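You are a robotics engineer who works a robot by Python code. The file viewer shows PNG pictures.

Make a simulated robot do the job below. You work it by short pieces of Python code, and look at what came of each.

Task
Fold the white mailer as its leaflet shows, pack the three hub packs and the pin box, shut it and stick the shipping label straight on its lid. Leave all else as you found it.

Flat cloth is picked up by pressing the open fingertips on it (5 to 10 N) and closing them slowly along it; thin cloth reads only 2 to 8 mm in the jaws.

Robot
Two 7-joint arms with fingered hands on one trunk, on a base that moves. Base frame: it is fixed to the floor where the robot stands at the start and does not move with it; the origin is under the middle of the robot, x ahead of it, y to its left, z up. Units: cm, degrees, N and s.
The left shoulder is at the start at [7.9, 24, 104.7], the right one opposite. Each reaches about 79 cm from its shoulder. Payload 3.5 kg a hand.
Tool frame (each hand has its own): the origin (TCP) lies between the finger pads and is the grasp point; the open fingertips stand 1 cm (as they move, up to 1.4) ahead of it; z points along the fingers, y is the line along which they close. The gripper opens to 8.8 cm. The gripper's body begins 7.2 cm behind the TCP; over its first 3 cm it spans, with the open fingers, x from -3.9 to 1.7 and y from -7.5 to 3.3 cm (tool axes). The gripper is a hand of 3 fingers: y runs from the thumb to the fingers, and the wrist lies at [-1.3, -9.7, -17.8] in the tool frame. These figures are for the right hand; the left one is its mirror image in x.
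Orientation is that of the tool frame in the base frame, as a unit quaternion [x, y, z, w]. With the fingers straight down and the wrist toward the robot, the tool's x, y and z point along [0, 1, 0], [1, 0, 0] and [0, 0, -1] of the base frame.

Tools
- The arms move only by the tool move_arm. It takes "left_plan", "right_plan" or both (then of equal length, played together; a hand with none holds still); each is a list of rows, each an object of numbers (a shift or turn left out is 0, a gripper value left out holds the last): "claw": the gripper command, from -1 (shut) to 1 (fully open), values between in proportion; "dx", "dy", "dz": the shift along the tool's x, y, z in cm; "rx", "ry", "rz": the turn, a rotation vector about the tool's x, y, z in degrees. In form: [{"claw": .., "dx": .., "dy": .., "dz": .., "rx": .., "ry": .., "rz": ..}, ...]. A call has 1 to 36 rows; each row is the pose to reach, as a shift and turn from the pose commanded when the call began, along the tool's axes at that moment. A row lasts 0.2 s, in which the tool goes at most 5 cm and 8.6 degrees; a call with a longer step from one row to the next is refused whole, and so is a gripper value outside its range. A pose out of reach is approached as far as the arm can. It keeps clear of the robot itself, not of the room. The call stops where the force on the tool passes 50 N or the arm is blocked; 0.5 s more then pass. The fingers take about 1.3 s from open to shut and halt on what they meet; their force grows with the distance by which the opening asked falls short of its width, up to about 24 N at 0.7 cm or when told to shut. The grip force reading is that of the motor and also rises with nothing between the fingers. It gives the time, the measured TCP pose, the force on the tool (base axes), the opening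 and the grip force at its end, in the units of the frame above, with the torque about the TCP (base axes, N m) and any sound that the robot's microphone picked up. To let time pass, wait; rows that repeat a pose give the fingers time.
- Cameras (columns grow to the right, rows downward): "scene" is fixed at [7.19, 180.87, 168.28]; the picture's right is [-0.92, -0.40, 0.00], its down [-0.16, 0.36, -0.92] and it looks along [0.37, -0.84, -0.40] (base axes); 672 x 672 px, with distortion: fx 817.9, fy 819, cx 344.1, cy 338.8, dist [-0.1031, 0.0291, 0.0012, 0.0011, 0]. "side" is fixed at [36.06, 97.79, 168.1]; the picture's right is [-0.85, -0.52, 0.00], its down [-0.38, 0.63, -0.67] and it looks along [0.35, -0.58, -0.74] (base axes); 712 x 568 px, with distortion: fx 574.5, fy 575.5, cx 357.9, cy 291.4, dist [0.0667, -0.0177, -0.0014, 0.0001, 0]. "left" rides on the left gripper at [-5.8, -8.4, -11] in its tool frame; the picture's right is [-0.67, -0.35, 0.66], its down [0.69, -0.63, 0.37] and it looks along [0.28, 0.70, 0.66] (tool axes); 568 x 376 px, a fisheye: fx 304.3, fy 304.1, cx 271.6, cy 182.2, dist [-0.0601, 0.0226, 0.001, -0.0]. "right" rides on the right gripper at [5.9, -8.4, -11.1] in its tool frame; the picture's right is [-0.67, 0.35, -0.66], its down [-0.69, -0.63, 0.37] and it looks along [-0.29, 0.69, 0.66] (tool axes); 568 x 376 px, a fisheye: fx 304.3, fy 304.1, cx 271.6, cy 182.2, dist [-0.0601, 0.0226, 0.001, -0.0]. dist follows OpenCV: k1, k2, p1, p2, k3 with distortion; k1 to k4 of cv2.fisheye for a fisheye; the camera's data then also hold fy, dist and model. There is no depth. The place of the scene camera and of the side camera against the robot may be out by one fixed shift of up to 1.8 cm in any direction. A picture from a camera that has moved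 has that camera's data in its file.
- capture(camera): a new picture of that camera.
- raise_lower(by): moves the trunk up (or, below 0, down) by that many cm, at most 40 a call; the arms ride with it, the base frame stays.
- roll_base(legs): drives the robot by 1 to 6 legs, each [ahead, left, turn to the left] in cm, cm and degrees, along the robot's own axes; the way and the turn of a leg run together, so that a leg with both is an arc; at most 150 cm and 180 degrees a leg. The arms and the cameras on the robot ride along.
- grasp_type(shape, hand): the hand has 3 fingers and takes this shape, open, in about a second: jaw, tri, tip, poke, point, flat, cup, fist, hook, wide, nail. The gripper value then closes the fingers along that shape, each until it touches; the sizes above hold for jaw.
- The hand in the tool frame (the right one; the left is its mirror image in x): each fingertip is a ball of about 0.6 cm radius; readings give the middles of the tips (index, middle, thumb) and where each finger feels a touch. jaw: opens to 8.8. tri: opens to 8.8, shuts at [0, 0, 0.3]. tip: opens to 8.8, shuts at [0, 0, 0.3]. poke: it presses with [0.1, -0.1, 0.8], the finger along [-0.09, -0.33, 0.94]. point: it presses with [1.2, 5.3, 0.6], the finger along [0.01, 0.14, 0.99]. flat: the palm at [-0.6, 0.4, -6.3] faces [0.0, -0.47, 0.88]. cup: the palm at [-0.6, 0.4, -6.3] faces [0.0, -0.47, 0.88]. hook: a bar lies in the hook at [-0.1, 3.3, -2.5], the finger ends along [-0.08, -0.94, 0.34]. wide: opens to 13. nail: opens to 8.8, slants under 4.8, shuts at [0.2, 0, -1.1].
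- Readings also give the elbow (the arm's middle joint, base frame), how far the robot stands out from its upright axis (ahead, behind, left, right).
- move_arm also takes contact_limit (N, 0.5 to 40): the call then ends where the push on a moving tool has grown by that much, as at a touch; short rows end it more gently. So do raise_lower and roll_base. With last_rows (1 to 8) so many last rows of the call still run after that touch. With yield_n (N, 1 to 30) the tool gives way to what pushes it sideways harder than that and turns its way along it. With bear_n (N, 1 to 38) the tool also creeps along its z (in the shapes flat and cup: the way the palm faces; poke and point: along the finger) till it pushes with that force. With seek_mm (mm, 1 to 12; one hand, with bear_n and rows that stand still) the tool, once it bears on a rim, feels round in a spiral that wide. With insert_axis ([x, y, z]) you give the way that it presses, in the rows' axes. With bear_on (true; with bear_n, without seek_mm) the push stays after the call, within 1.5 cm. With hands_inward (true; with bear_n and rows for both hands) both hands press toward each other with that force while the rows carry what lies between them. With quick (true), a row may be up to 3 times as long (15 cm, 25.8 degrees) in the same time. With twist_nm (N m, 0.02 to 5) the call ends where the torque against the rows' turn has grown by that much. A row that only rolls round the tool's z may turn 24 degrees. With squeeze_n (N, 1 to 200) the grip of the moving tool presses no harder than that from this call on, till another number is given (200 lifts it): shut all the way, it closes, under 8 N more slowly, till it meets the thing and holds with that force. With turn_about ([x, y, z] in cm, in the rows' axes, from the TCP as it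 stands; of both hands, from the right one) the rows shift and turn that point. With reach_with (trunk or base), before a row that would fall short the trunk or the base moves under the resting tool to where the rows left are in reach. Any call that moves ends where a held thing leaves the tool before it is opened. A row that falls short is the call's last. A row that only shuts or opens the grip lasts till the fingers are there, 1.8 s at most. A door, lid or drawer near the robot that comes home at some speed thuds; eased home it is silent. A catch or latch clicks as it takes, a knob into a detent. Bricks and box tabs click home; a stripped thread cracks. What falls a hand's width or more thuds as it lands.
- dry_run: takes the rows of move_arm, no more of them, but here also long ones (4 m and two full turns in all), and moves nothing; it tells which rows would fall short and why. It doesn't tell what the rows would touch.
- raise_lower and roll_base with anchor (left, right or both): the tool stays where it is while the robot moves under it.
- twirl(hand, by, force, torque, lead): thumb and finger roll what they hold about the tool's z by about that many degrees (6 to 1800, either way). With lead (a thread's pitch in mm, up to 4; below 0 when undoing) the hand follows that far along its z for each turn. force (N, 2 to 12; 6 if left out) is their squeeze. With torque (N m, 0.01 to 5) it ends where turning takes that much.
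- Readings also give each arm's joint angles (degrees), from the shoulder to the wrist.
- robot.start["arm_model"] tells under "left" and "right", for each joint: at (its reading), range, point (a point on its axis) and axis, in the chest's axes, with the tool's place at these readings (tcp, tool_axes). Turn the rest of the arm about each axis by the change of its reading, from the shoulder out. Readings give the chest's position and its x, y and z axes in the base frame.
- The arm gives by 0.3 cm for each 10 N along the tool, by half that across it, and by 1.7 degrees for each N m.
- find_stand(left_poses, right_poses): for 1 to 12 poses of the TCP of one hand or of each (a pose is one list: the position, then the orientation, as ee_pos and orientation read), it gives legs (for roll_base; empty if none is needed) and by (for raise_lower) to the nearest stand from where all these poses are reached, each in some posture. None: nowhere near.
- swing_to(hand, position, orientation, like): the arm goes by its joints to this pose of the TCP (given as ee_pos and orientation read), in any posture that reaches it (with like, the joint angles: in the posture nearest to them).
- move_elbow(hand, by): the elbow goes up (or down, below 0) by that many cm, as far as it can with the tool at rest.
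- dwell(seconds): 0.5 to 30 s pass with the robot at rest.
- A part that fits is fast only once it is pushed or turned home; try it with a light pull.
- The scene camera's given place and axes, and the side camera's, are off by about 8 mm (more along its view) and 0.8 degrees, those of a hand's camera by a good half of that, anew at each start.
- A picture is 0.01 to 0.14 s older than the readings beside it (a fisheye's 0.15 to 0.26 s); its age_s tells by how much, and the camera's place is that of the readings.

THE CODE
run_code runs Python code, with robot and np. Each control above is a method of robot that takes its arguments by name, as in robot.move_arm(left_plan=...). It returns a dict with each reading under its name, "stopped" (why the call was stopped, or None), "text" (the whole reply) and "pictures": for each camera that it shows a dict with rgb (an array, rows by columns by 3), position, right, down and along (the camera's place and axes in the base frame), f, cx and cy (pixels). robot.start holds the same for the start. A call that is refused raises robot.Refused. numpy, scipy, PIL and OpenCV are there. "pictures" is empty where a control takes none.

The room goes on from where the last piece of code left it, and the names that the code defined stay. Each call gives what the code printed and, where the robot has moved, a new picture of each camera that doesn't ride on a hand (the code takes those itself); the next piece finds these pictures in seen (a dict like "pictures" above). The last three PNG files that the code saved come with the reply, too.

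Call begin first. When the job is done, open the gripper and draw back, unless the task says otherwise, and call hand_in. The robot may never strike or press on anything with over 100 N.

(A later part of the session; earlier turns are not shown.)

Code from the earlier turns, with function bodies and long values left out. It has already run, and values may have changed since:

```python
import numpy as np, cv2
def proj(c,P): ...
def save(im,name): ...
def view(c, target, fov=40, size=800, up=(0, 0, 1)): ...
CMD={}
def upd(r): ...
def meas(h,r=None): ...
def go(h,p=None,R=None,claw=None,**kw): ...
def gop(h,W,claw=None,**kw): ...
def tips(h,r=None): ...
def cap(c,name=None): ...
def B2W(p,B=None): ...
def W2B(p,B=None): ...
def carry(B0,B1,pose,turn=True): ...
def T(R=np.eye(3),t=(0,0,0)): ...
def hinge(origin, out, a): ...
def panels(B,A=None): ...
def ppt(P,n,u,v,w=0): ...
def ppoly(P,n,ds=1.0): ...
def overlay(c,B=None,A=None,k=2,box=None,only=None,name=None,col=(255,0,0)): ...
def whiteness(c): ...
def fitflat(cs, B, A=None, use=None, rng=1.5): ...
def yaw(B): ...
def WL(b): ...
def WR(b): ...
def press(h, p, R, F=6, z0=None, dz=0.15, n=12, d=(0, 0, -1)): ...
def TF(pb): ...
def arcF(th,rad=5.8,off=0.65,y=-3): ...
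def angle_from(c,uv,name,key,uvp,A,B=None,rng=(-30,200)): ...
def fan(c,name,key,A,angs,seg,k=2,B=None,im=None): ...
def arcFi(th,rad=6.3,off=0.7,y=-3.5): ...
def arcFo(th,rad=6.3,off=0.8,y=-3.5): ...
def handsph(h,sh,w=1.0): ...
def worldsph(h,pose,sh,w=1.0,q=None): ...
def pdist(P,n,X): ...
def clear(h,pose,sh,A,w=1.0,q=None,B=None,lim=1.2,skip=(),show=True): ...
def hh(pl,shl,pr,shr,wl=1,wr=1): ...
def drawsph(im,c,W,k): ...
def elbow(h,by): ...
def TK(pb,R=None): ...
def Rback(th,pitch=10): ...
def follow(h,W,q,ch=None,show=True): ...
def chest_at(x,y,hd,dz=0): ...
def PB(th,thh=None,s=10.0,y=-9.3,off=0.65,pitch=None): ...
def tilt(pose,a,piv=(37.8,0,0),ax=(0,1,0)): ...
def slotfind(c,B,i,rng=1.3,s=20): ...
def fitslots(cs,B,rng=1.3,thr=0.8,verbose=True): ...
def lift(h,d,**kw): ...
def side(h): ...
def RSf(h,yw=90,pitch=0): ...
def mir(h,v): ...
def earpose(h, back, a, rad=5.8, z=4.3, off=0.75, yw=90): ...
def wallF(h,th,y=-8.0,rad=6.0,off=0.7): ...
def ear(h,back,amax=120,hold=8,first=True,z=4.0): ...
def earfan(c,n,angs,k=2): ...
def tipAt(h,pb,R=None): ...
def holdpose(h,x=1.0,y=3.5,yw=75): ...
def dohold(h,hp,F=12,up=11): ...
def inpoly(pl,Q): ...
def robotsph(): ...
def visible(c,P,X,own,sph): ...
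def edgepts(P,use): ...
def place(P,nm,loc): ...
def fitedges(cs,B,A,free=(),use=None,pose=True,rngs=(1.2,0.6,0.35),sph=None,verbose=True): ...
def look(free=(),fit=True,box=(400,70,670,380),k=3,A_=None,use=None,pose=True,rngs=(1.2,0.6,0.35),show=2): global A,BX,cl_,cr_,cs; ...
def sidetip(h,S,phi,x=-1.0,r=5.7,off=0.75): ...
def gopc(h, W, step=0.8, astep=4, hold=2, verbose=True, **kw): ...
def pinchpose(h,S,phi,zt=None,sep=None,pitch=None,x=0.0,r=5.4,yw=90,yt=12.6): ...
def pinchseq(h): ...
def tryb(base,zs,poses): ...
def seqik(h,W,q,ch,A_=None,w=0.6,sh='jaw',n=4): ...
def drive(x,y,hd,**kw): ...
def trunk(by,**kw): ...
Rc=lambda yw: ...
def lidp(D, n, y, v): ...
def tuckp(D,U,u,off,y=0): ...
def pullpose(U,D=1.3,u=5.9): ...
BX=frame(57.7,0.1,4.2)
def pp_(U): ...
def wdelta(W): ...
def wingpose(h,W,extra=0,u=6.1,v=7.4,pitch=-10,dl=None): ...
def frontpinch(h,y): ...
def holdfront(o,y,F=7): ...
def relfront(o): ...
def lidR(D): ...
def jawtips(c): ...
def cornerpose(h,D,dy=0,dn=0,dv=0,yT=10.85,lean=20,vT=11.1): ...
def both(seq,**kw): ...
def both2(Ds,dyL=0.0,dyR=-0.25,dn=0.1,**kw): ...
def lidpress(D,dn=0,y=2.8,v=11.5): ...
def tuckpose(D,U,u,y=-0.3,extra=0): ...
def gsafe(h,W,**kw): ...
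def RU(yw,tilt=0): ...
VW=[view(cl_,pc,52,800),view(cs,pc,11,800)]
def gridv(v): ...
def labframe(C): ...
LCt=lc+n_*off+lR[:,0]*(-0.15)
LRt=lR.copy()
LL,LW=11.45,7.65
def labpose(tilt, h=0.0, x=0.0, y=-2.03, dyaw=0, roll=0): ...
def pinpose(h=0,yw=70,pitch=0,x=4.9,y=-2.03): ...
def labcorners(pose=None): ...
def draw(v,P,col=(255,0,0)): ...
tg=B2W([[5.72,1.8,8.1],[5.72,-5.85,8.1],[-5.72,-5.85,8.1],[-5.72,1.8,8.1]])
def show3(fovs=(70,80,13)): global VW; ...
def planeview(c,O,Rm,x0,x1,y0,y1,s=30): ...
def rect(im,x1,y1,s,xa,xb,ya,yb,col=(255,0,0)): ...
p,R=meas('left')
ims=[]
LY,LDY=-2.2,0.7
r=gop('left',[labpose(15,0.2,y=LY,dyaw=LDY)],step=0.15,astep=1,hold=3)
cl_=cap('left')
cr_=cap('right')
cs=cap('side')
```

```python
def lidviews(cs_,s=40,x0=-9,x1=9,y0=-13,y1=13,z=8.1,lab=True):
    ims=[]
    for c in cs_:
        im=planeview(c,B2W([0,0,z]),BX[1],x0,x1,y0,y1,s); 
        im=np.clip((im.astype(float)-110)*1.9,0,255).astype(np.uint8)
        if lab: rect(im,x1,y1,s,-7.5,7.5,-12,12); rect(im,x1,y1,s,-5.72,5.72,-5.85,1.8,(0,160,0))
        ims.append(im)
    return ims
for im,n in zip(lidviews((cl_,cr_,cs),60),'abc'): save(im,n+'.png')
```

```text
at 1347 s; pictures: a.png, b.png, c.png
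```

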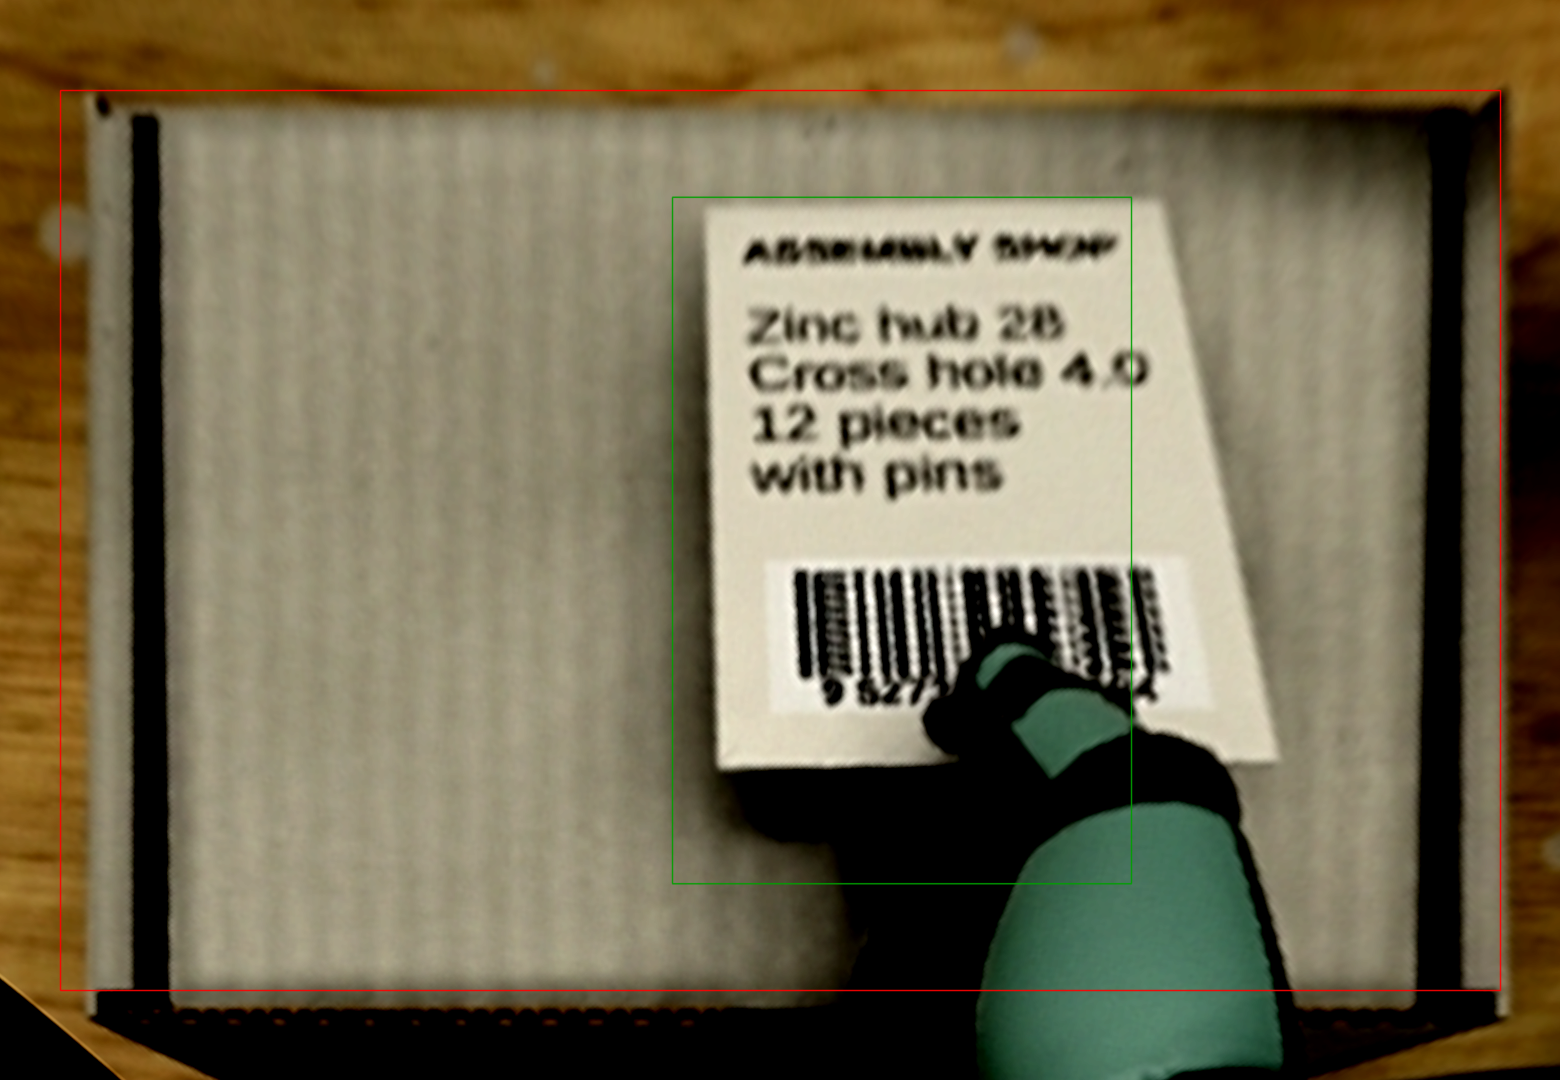

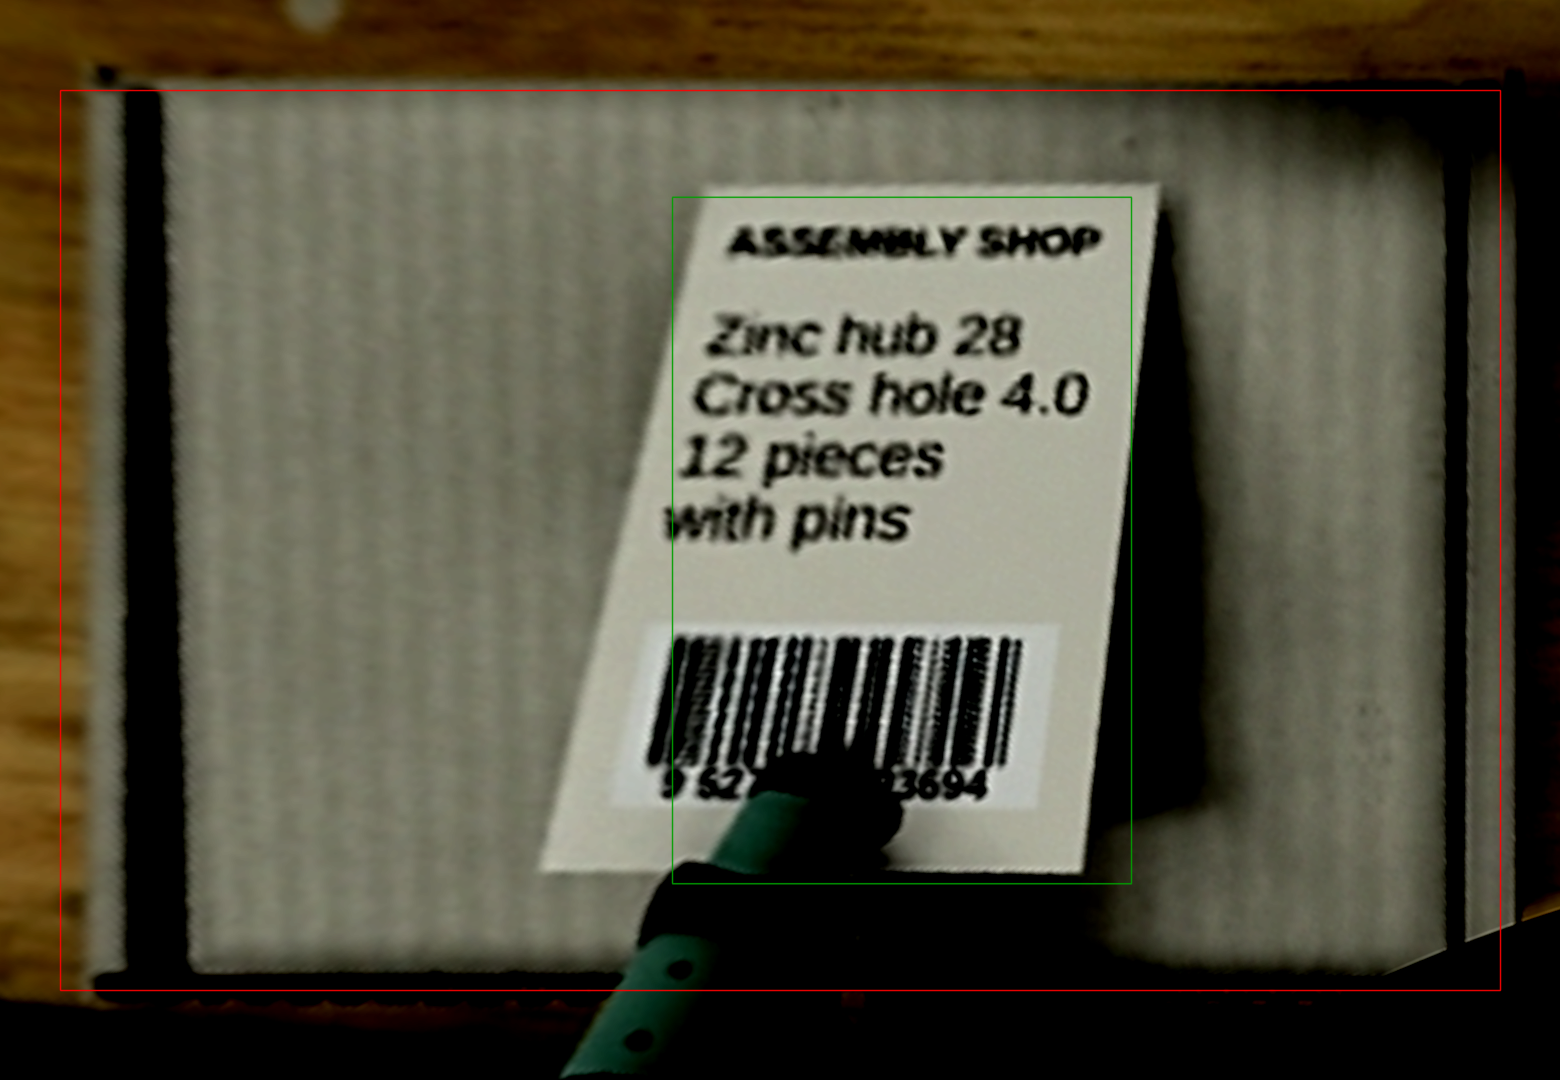

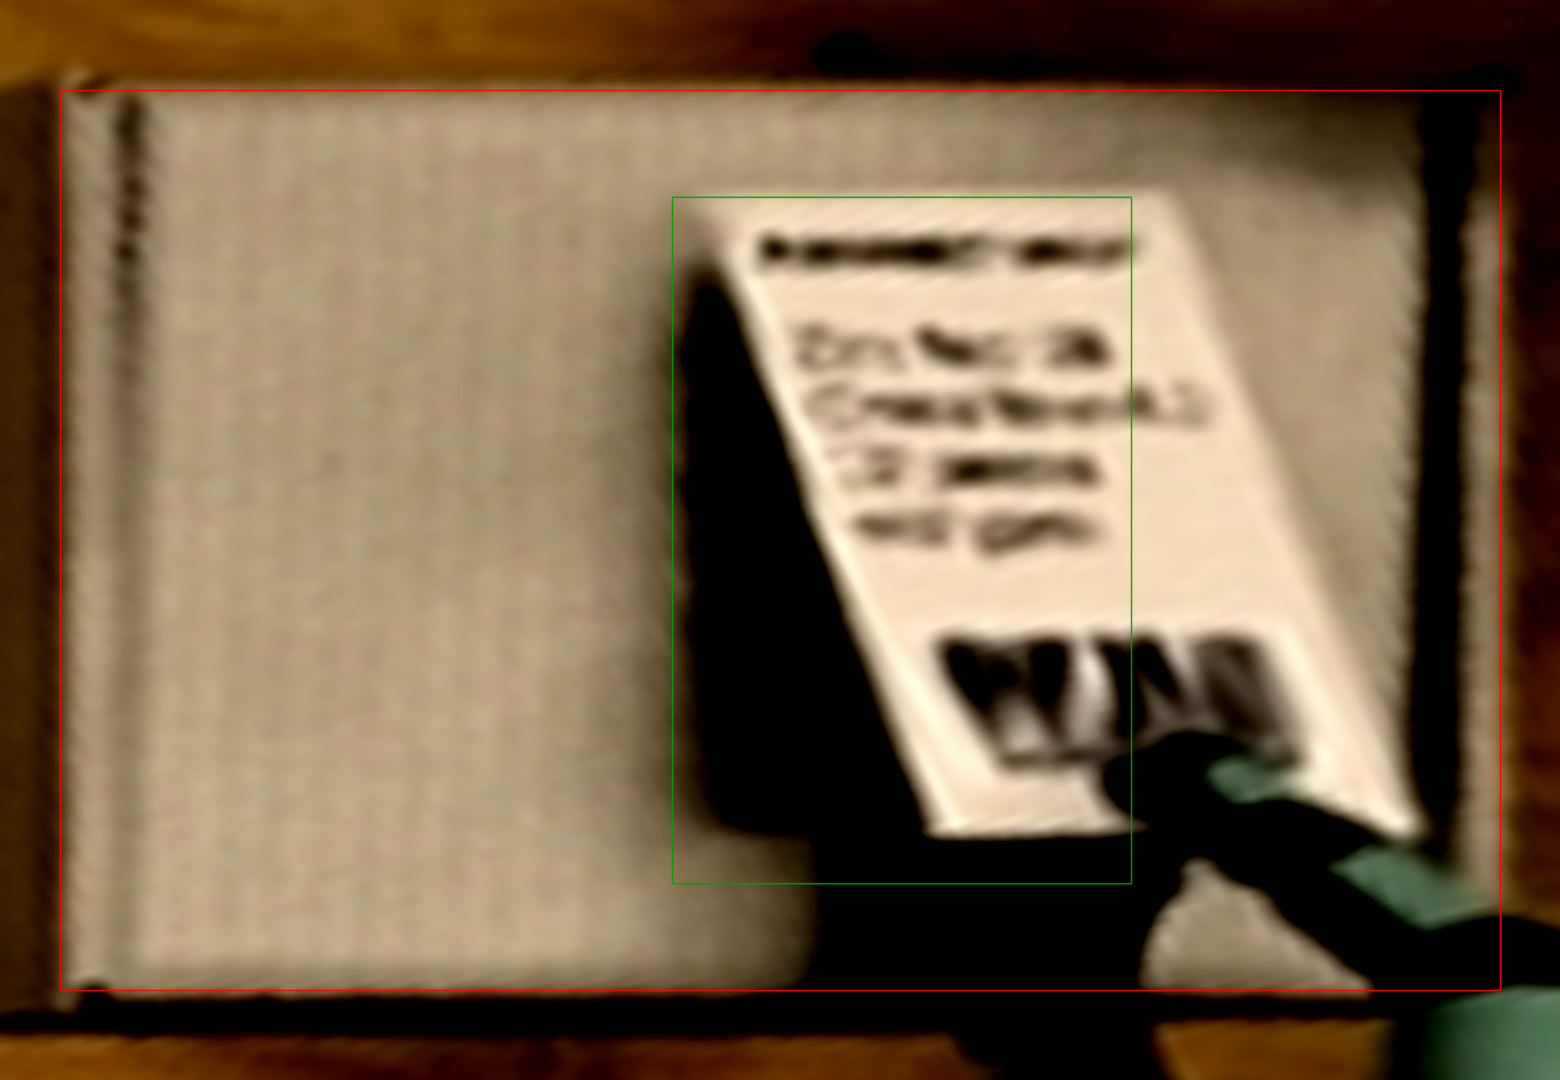

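```python
LY=-1.95
r=gop('left',[labpose(15,0.5,x=-0.1,y=-2.1,dyaw=LDY),labpose(15,0.5,x=-0.1,y=LY,dyaw=LDY)],step=0.2,astep=1,hold=3)
print(W2B(labcorners()).round(2))
r=gop('left',[labpose(15,0.0,x=-0.1,y=LY,dyaw=LDY)],step=0.15,astep=1,hold=4)
print(r['left_mean force'], r.get('left_touch'), W2B(labcorners()).round(2))
r=gop('right',[pinpose(3,70,y=-2.1),pinpose(1.0,70,y=-2.1)],step=1.2,astep=3,hold=3)
print(W2B(tips('right')).round(2))
cl_=cap('left'); cr_=cap('right'); cs=cap('side'); show3((60,75,11))
```

```text
t=1347.8
 left p=[52.1, -2.0, 91.43] F=[-0.4, -0.04, -0.19] w=0.0 err=[ 0.13 -0.13 -0.06] 0.2° elb=[ 37  23 106] q=[  82   38  -68  115   94 -127  -46]
  left_touch: [[-0.46, 0.05, 0.18], [0.89, -0.08, 0.27], [0.08, -0.01, 0.27]]
[[ 5.68  1.76  8.53]
 [ 5.79 -5.89  8.52]
 [-5.26 -6.06 11.5 ]
 [-5.37  1.59 11.51]]
t=1349.5
 left p=[52.11, -2.01, 91.02] F=[-0.2, -0.16, -0.16] w=0.0 err=[ 0.14 -0.14  0.03] 0.2° elb=[ 37  23 105] q=[  82   38  -68  115   93 -127  -47]
  left_touch: [[-0.56, 0.06, 0.28], [0.95, -0.16, 0.3], [0.15, 0.03, 0.27]]
[-0.2, -0.16, -0.16] [[-0.56, 0.06, 0.28], [0.95, -0.16, 0.3], [0.15, 0.03, 0.27]] [[ 5.69  1.75  8.12]
 [ 5.8  -5.9   8.11]
 [-5.25 -6.07 11.09]
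 [-5.36  1.58 11.1 ]]
t=1351.6
 right p=[61.97, -1.72, 90.29] F=[-0.19, -0.49, -0.27] w=0.01 err=[-0.14 -0.1  -0.02] 0.2° elb=[ 38 -30 106] q=[ 89  17 -53  49 108 -76 -11]
  left_touch: [[-0.4, 0.11, 0.21], [0.88, -0.11, 0.17], [0.13, -0.03, 0.29]]
[[ 4.75 -2.19  9.9 ]
 [ 5.98 -2.96  9.96]
 [ 4.94 -3.2  10.11]]
at 1352 s; pictures: scene, side, a.png, b.png, c.png
```

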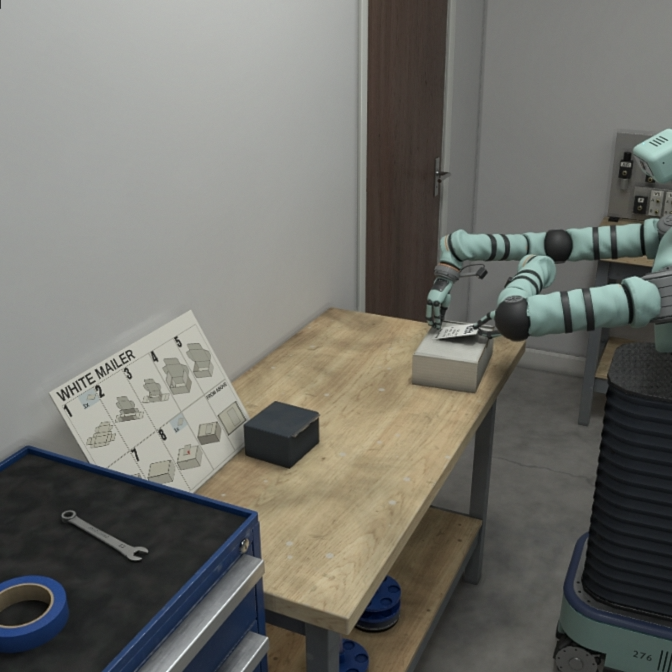

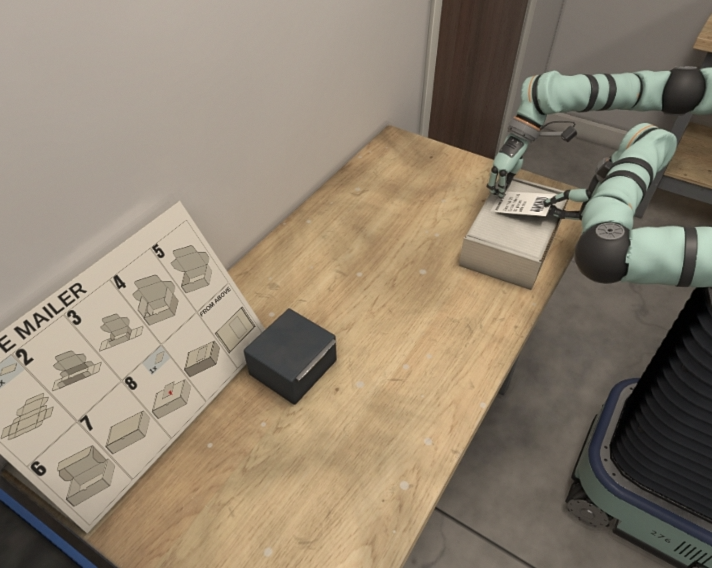

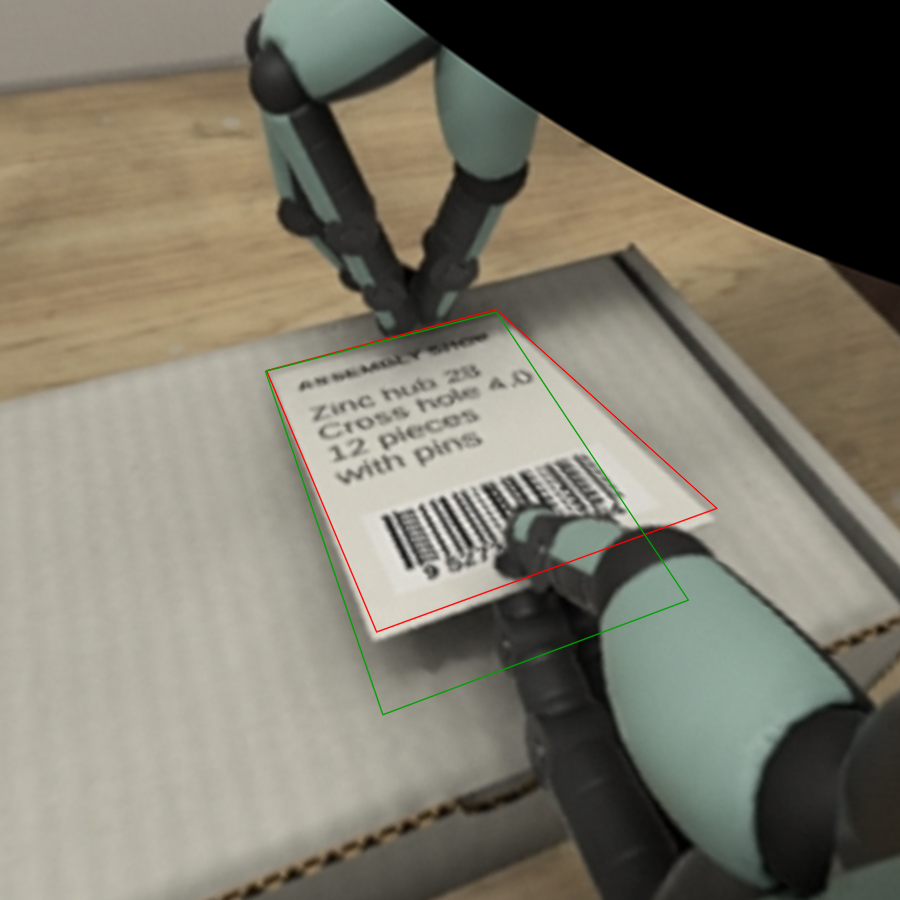

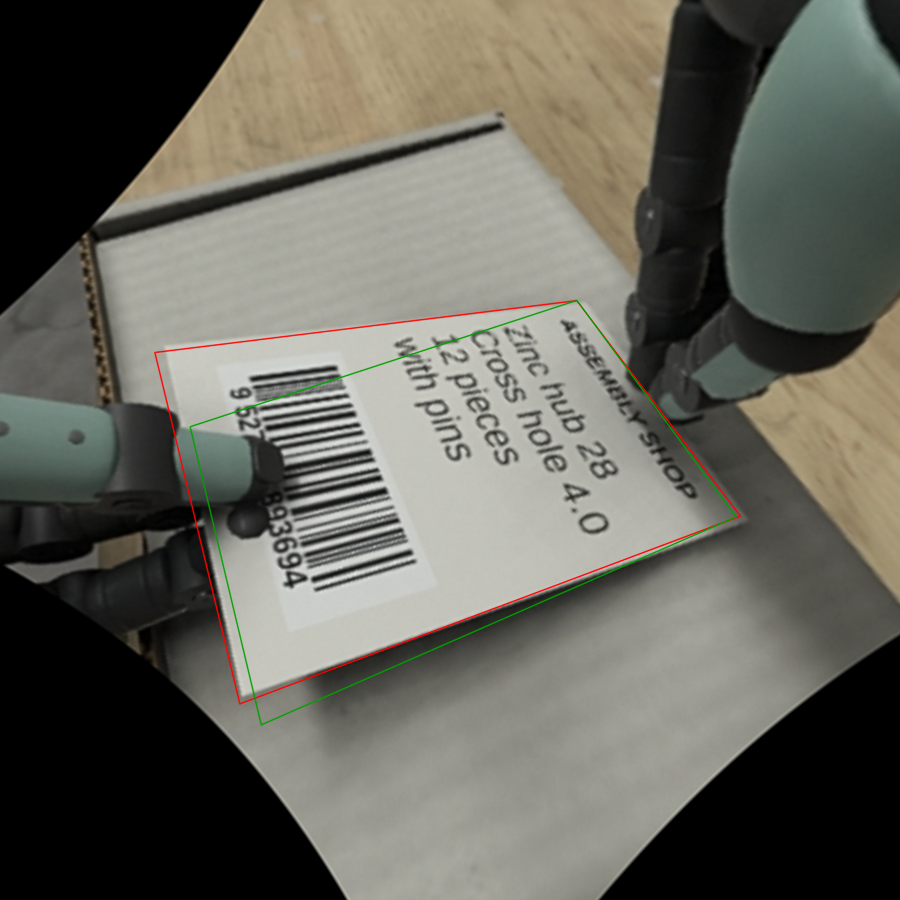

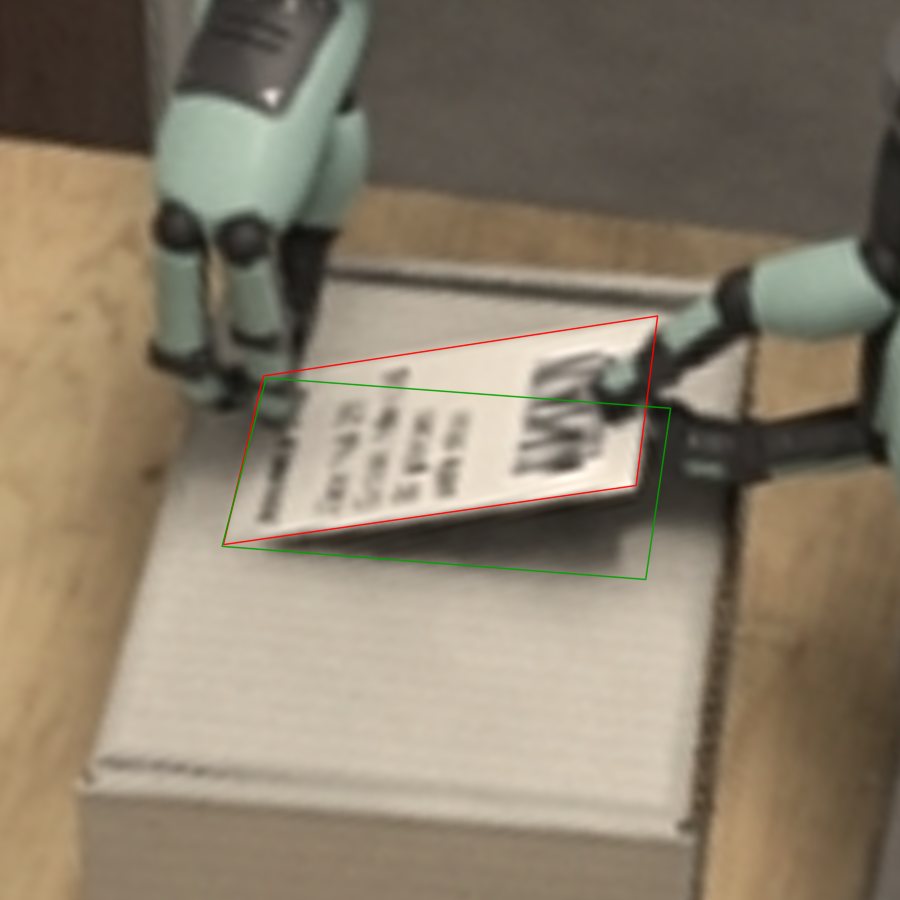

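```python
P=pinpose(1.0,70,x=4.75,y=-2.0)
r=gop('right',[P],step=0.3,hold=2)
r=press('right',pinpose(0.45,70,x=4.75,y=-2.0)[0],P[1],F=1.5,dz=0.08,n=10)
print(W2B(tips('right')).round(2), r['left_mean force'], r.get('right_touch'))
r=upd(robot.move_arm(right_plan=[{'dz':0.0}]*8,bear_n=2.5,bear_on=True)); 
print(r['text'][:1500])
print(W2B(tips('right')).round(2))
cl_=cap('left'); cr_=cap('right'); cs=cap('side'); show3((60,75,11))
```

```text
t=1352.3
 right p=[61.94, -1.5, 90.3] F=[-0.15, -0.07, 0.18] w=0.01 err=[-0.01  0.03 -0.01] 0.2° elb=[ 39 -30 107] q=[ 89  17 -53  49 108 -76 -11]
  left_touch: [[-0.38, 0.06, 0.18], [0.85, -0.1, 0.22], [0.14, -0.01, 0.35]]
t=1356.0
 right p=[61.83, -1.68, 89.45] F=[0.22, -0.09, 3.23] w=0.01 err=[-0.12 -0.15  0.05] 0.2° elb=[ 38 -30 106] q=[ 88  16 -53  49 107 -75 -12]
  left_touch: [[-0.38, 0.05, 0.26], [1.0, -0.07, 0.32], [0.02, -0.02, 0.33]]
  right_touch: [None, None, [0.14, -0.59, 0.57]]
[[ 4.62 -2.14  9.06]
 [ 5.91 -2.71  9.2 ]
 [ 4.86 -2.95  9.18]] [0.55, 0.43, -0.61] [None, None, [0.14, -0.59, 0.57]]
clock: 1357.8
left_ee_pos: [52.09, -1.99, 91.02]
left_orientation: [-0.574, 0.597, -0.351, 0.437]
left_wrist_force: [-0.3, 0.8, -0.5]
left_mean force: [-0.04, 0.24, -0.16]
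left_moment: [0.01, -0.05, -0.01]
left_width: 0.0
left_finger_force: 11.8
left_shape: jaw
left_fingertips: [[-0.44, 0.51, 0.31], [0.99, 0.32, 0.41], [0.07, -0.42, 0.21]]
left_touch: [[-0.43, 0.07, 0.16], [0.96, -0.06, 0.32], [0.12, 0.0, 0.33]]
left_joint angles: [81.6, 37.9, -68.1, 115.1, 92.6, -126.6, -46.7]
left_elbow: [37.27, 22.78, 105.34]
right_ee_pos: [61.92, -1.56, 89.35]
right_orientation: [0.132, 0.991, -0.001, 0.0]
right_wrist_force: [0.2, 0.7, 2.0]
right_mean force: [0.44, 0.1, 2.61]
right_still pressing with: 2.5
right_moment: [-0.02, 0.02, -0.01]
right_width: 0.01
right_finger_force: 3.5
right_shape: jaw
right_fingertips: [[0.49, 0.19, 0.34], [-0.92, 0.1, 0.2], [-0.02, -0.49, 0.22]]
right_joint angles: [87.8, 16.5, -53.2, 49.5, 107.1, -75.1, -11.3]
right_elbow: [38.35, -30.18, 105.64]
right joints allow a turn about the tool's z of: [110.0, -10.0]
trunk travel left (down, up): [-18.8, 26.7]
robot x, y, heading: [0.42, -8.86, 0.3]
stands out: [65.9, 25.8, 37.8, 30.1]
chest position: [3.16, -9.21, 110.83]
chest axes: [[0.9815, -0.0008, -0.1917], [0.0007, 1.0, -0.0004], [0.1917, 0.0003, 0.9815]]
[[ 4.72 -2.03  8.96]
 [ 6.01 -2.6   9.1 ]
 [ 4.96 -2.84  9.08]]
at 1358 s; pictures: scene, side, a.png, b.png, c.png
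```

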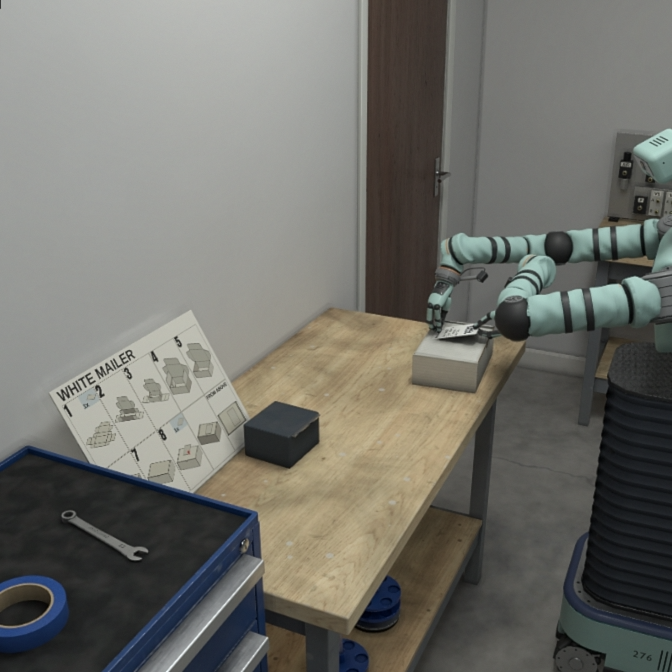

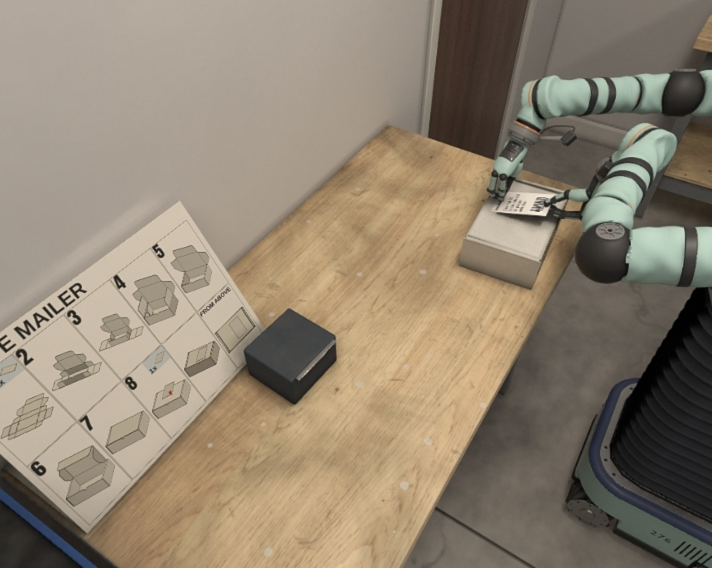

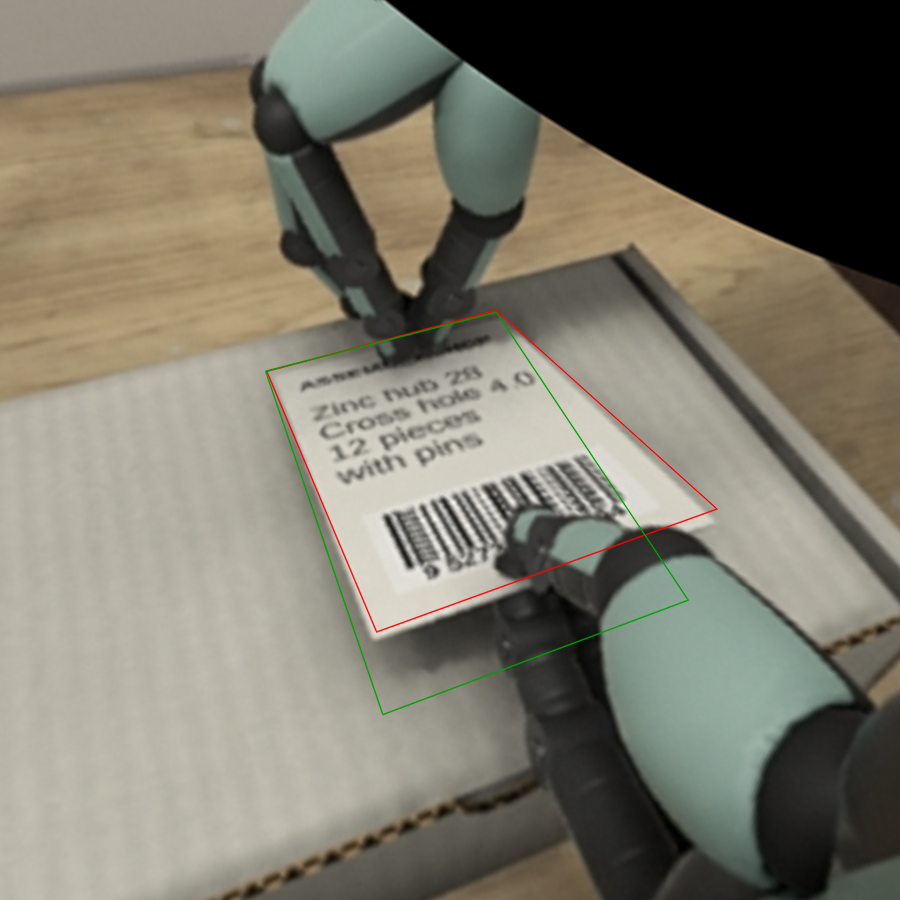

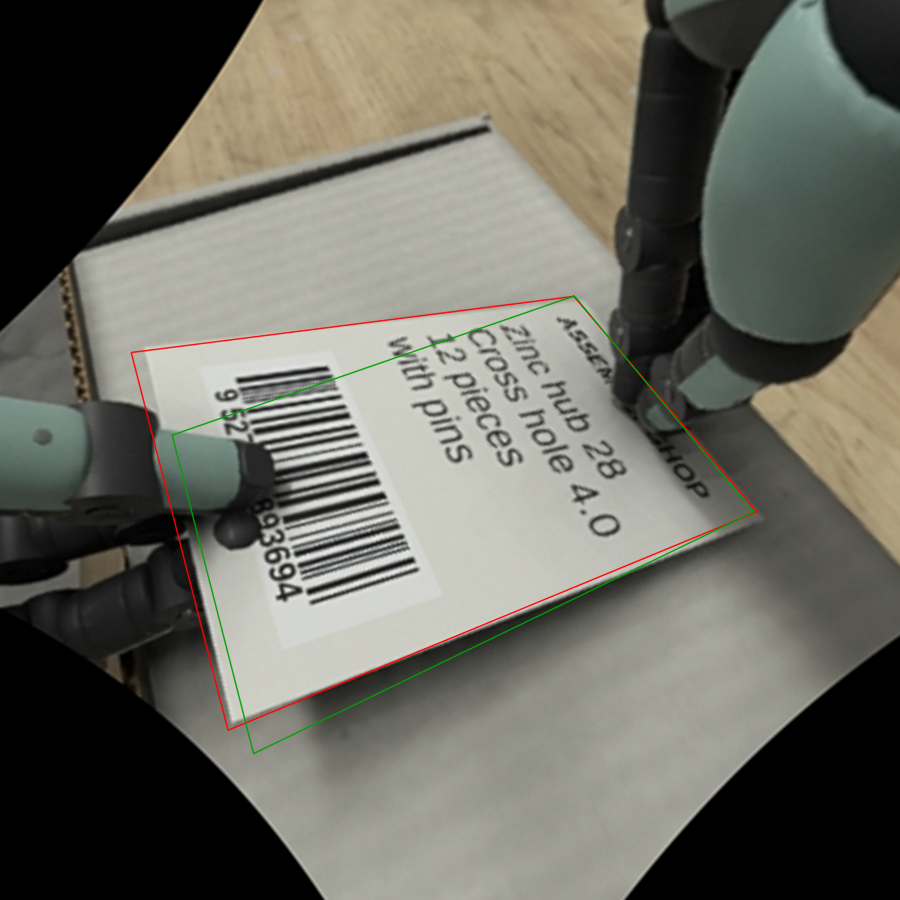

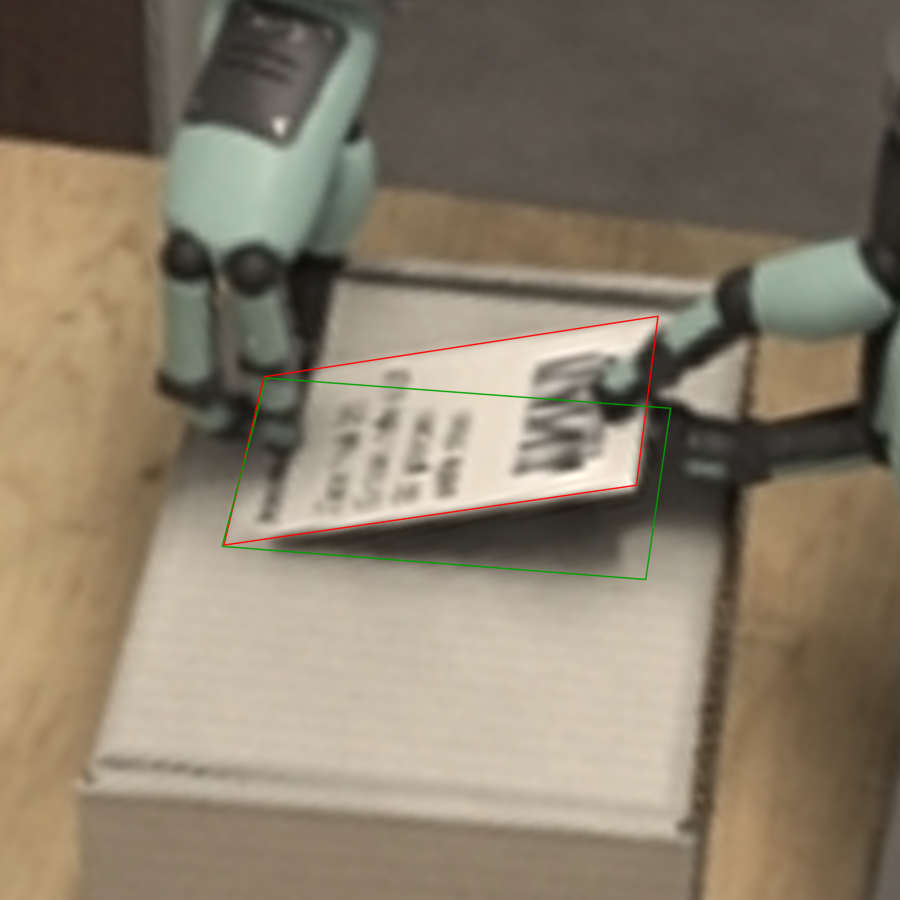

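```python
p0,R0=CMD['left']; ex=BX[1][:,0]; ez=np.array([0,0,1.])
r=go('left',p0+0.1*ez,R0,claw=-0.84,hold=4)
print(r['left_width'],r['left_fingertips'],r.get('right_still pressing with'),r['right_mean force'])
r=gsafe('left',[(p0-0.7*ex-0.1*ez,R0)],step=0.2,hold=2)
print(r['left_width'],r['left_mean force'],r.get('right_still pressing with'),r['right_mean force'])
cl_=cap('left'); cr_=cap('right'); cs=cap('side'); show3((60,75,11))
```

```text
t=1359.8
 left p=[52.11, -1.87, 91.07] F=[0.24, 0.15, -0.08] w=0.48 err=[ 0.14 -0.   -0.02] 0.2° elb=[ 37  23 105] q=[  82   38  -68  115   93 -127  -47]
  right_still pressing with: 2.5
0.48 [[-0.34, 0.93, 0.29], [1.04, 0.85, 0.27], [0.14, -0.83, 0.16]] 2.5 [0.3, 0.35, 2.05]
t=1361.1
 left p=[51.42, -1.95, 90.95] F=[-0.16, -0.28, -0.12] w=0.48 err=[ 0.15 -0.02  0.06] 0.2° elb=[ 37  23 106] q=[  82   38  -69  116   93 -127  -45]
  right_still pressing with: 2.5
0.48 [-0.16, -0.28, -0.12] 2.5 [-0.17, 0.53, 1.6]
at 1361 s; pictures: scene, side, a.png, b.png, c.png
```

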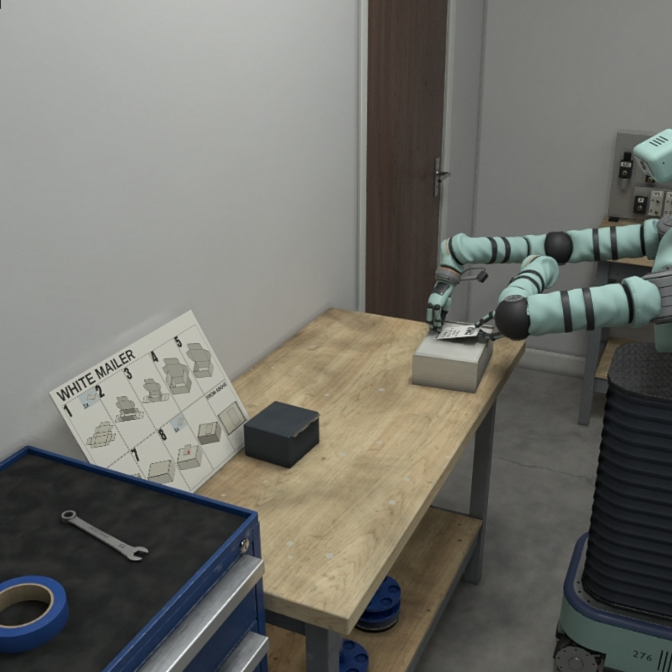

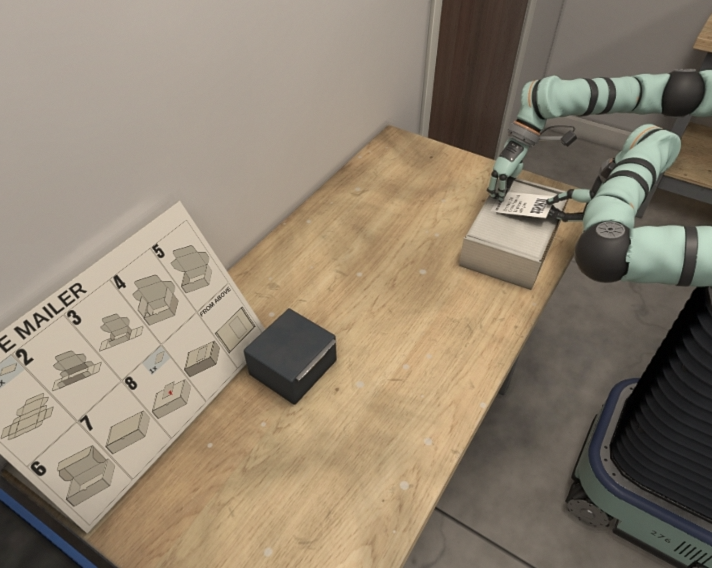

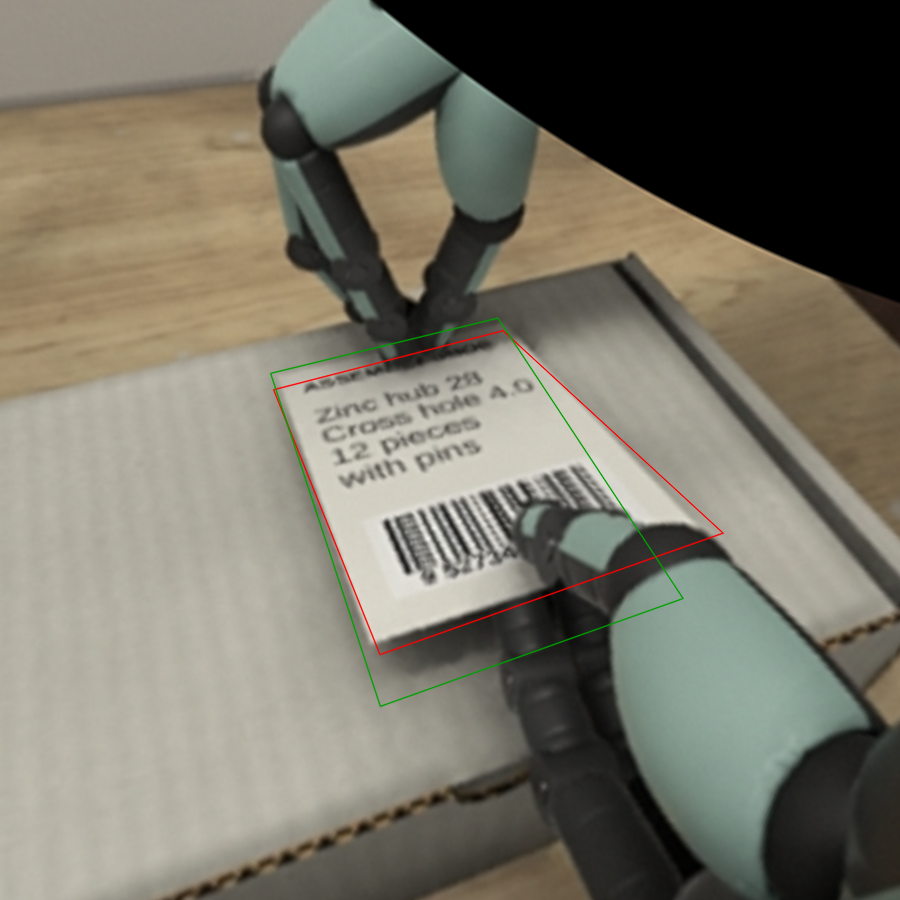

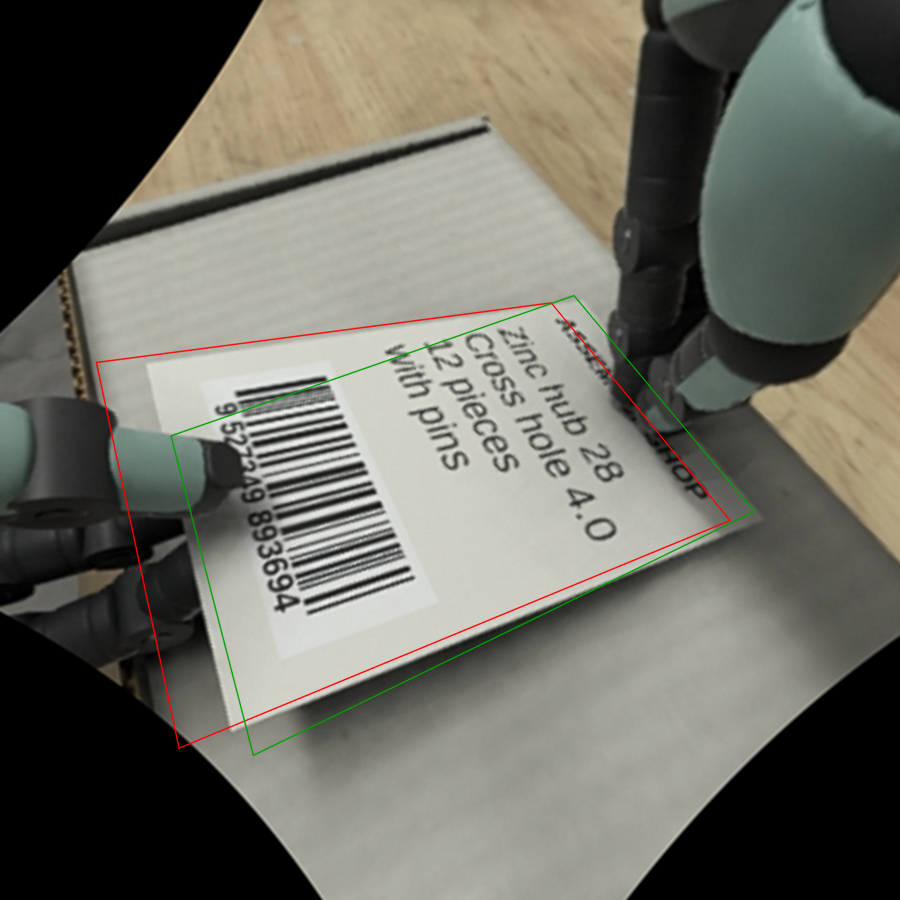

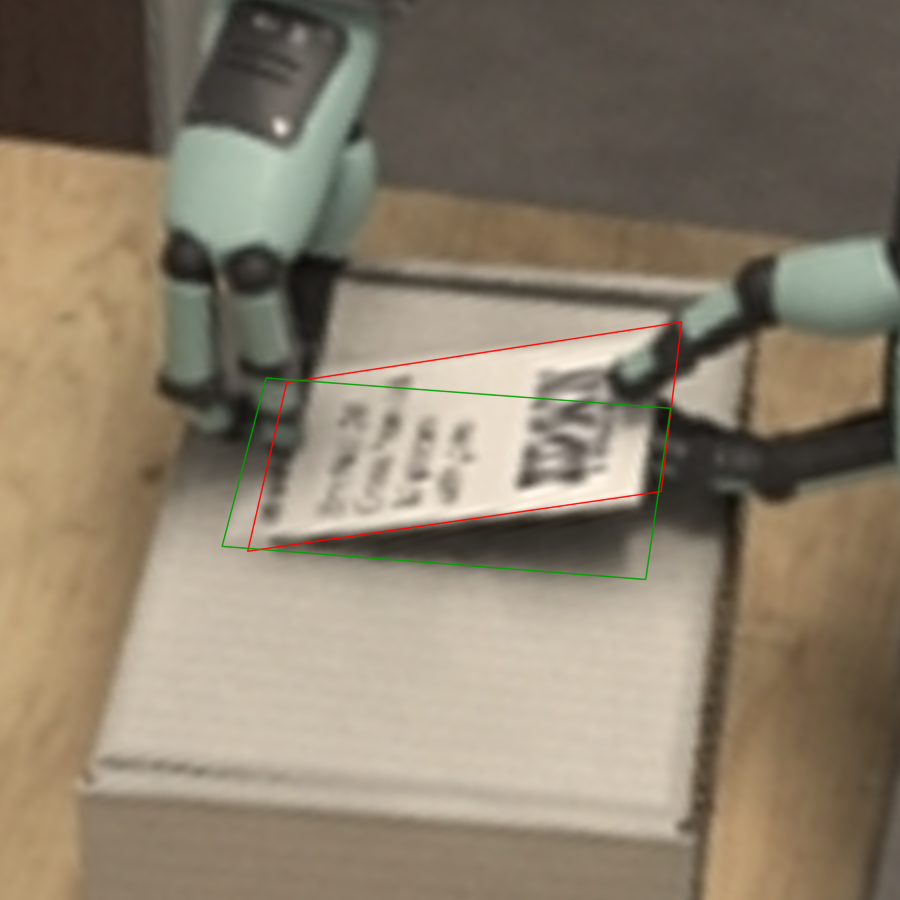

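```python
r=gsafe('left',[(p0-1.3*ex-0.35*ez,R0),(p0-2.0*ex-0.55*ez,R0),(p0-2.8*ex-0.55*ez,R0)],step=0.15,hold=4)
print(r['left_width'],r['left_mean force'],r.get('right_still pressing with'),r['right_mean force'],r.get('heard'))
cl_=cap('left'); cr_=cap('right'); cs=cap('side')
def lidviews(cs_,s=40,x0=-9,x1=9,y0=-13,y1=13,z=8.1,lab=True):
    ims=[]
    for c in cs_:
        im=planeview(c,B2W([0,0,z]),BX[1],x0,x1,y0,y1,s); 
        im=np.clip((im.astype(float)-40)*1.25,0,255).astype(np.uint8)
        if lab: rect(im,x1,y1,s,-7.5,7.5,-12,12); rect(im,x1,y1,s,-5.72,5.72,-5.85,1.8,(0,160,0))
        ims.append(im)
    return ims
for im,n in zip(lidviews((cl_,cr_,cs),50),'abc'): save(im,n+'.png')
```

```text
t=1365.2
 left p=[49.25, -2.17, 90.44] F=[-0.05, -0.19, 0.18] w=0.7 err=[ 0.07 -0.06  0.  ] 0.2° elb=[ 37  23 106] q=[  83   38  -72  120   95 -129  -39]
  right_still pressing with: 2.5
0.7 [-0.05, -0.19, 0.18] 2.5 [0.43, 0.46, 1.85] None
at 1365 s; pictures: scene, side, a.png, b.png, c.png
```

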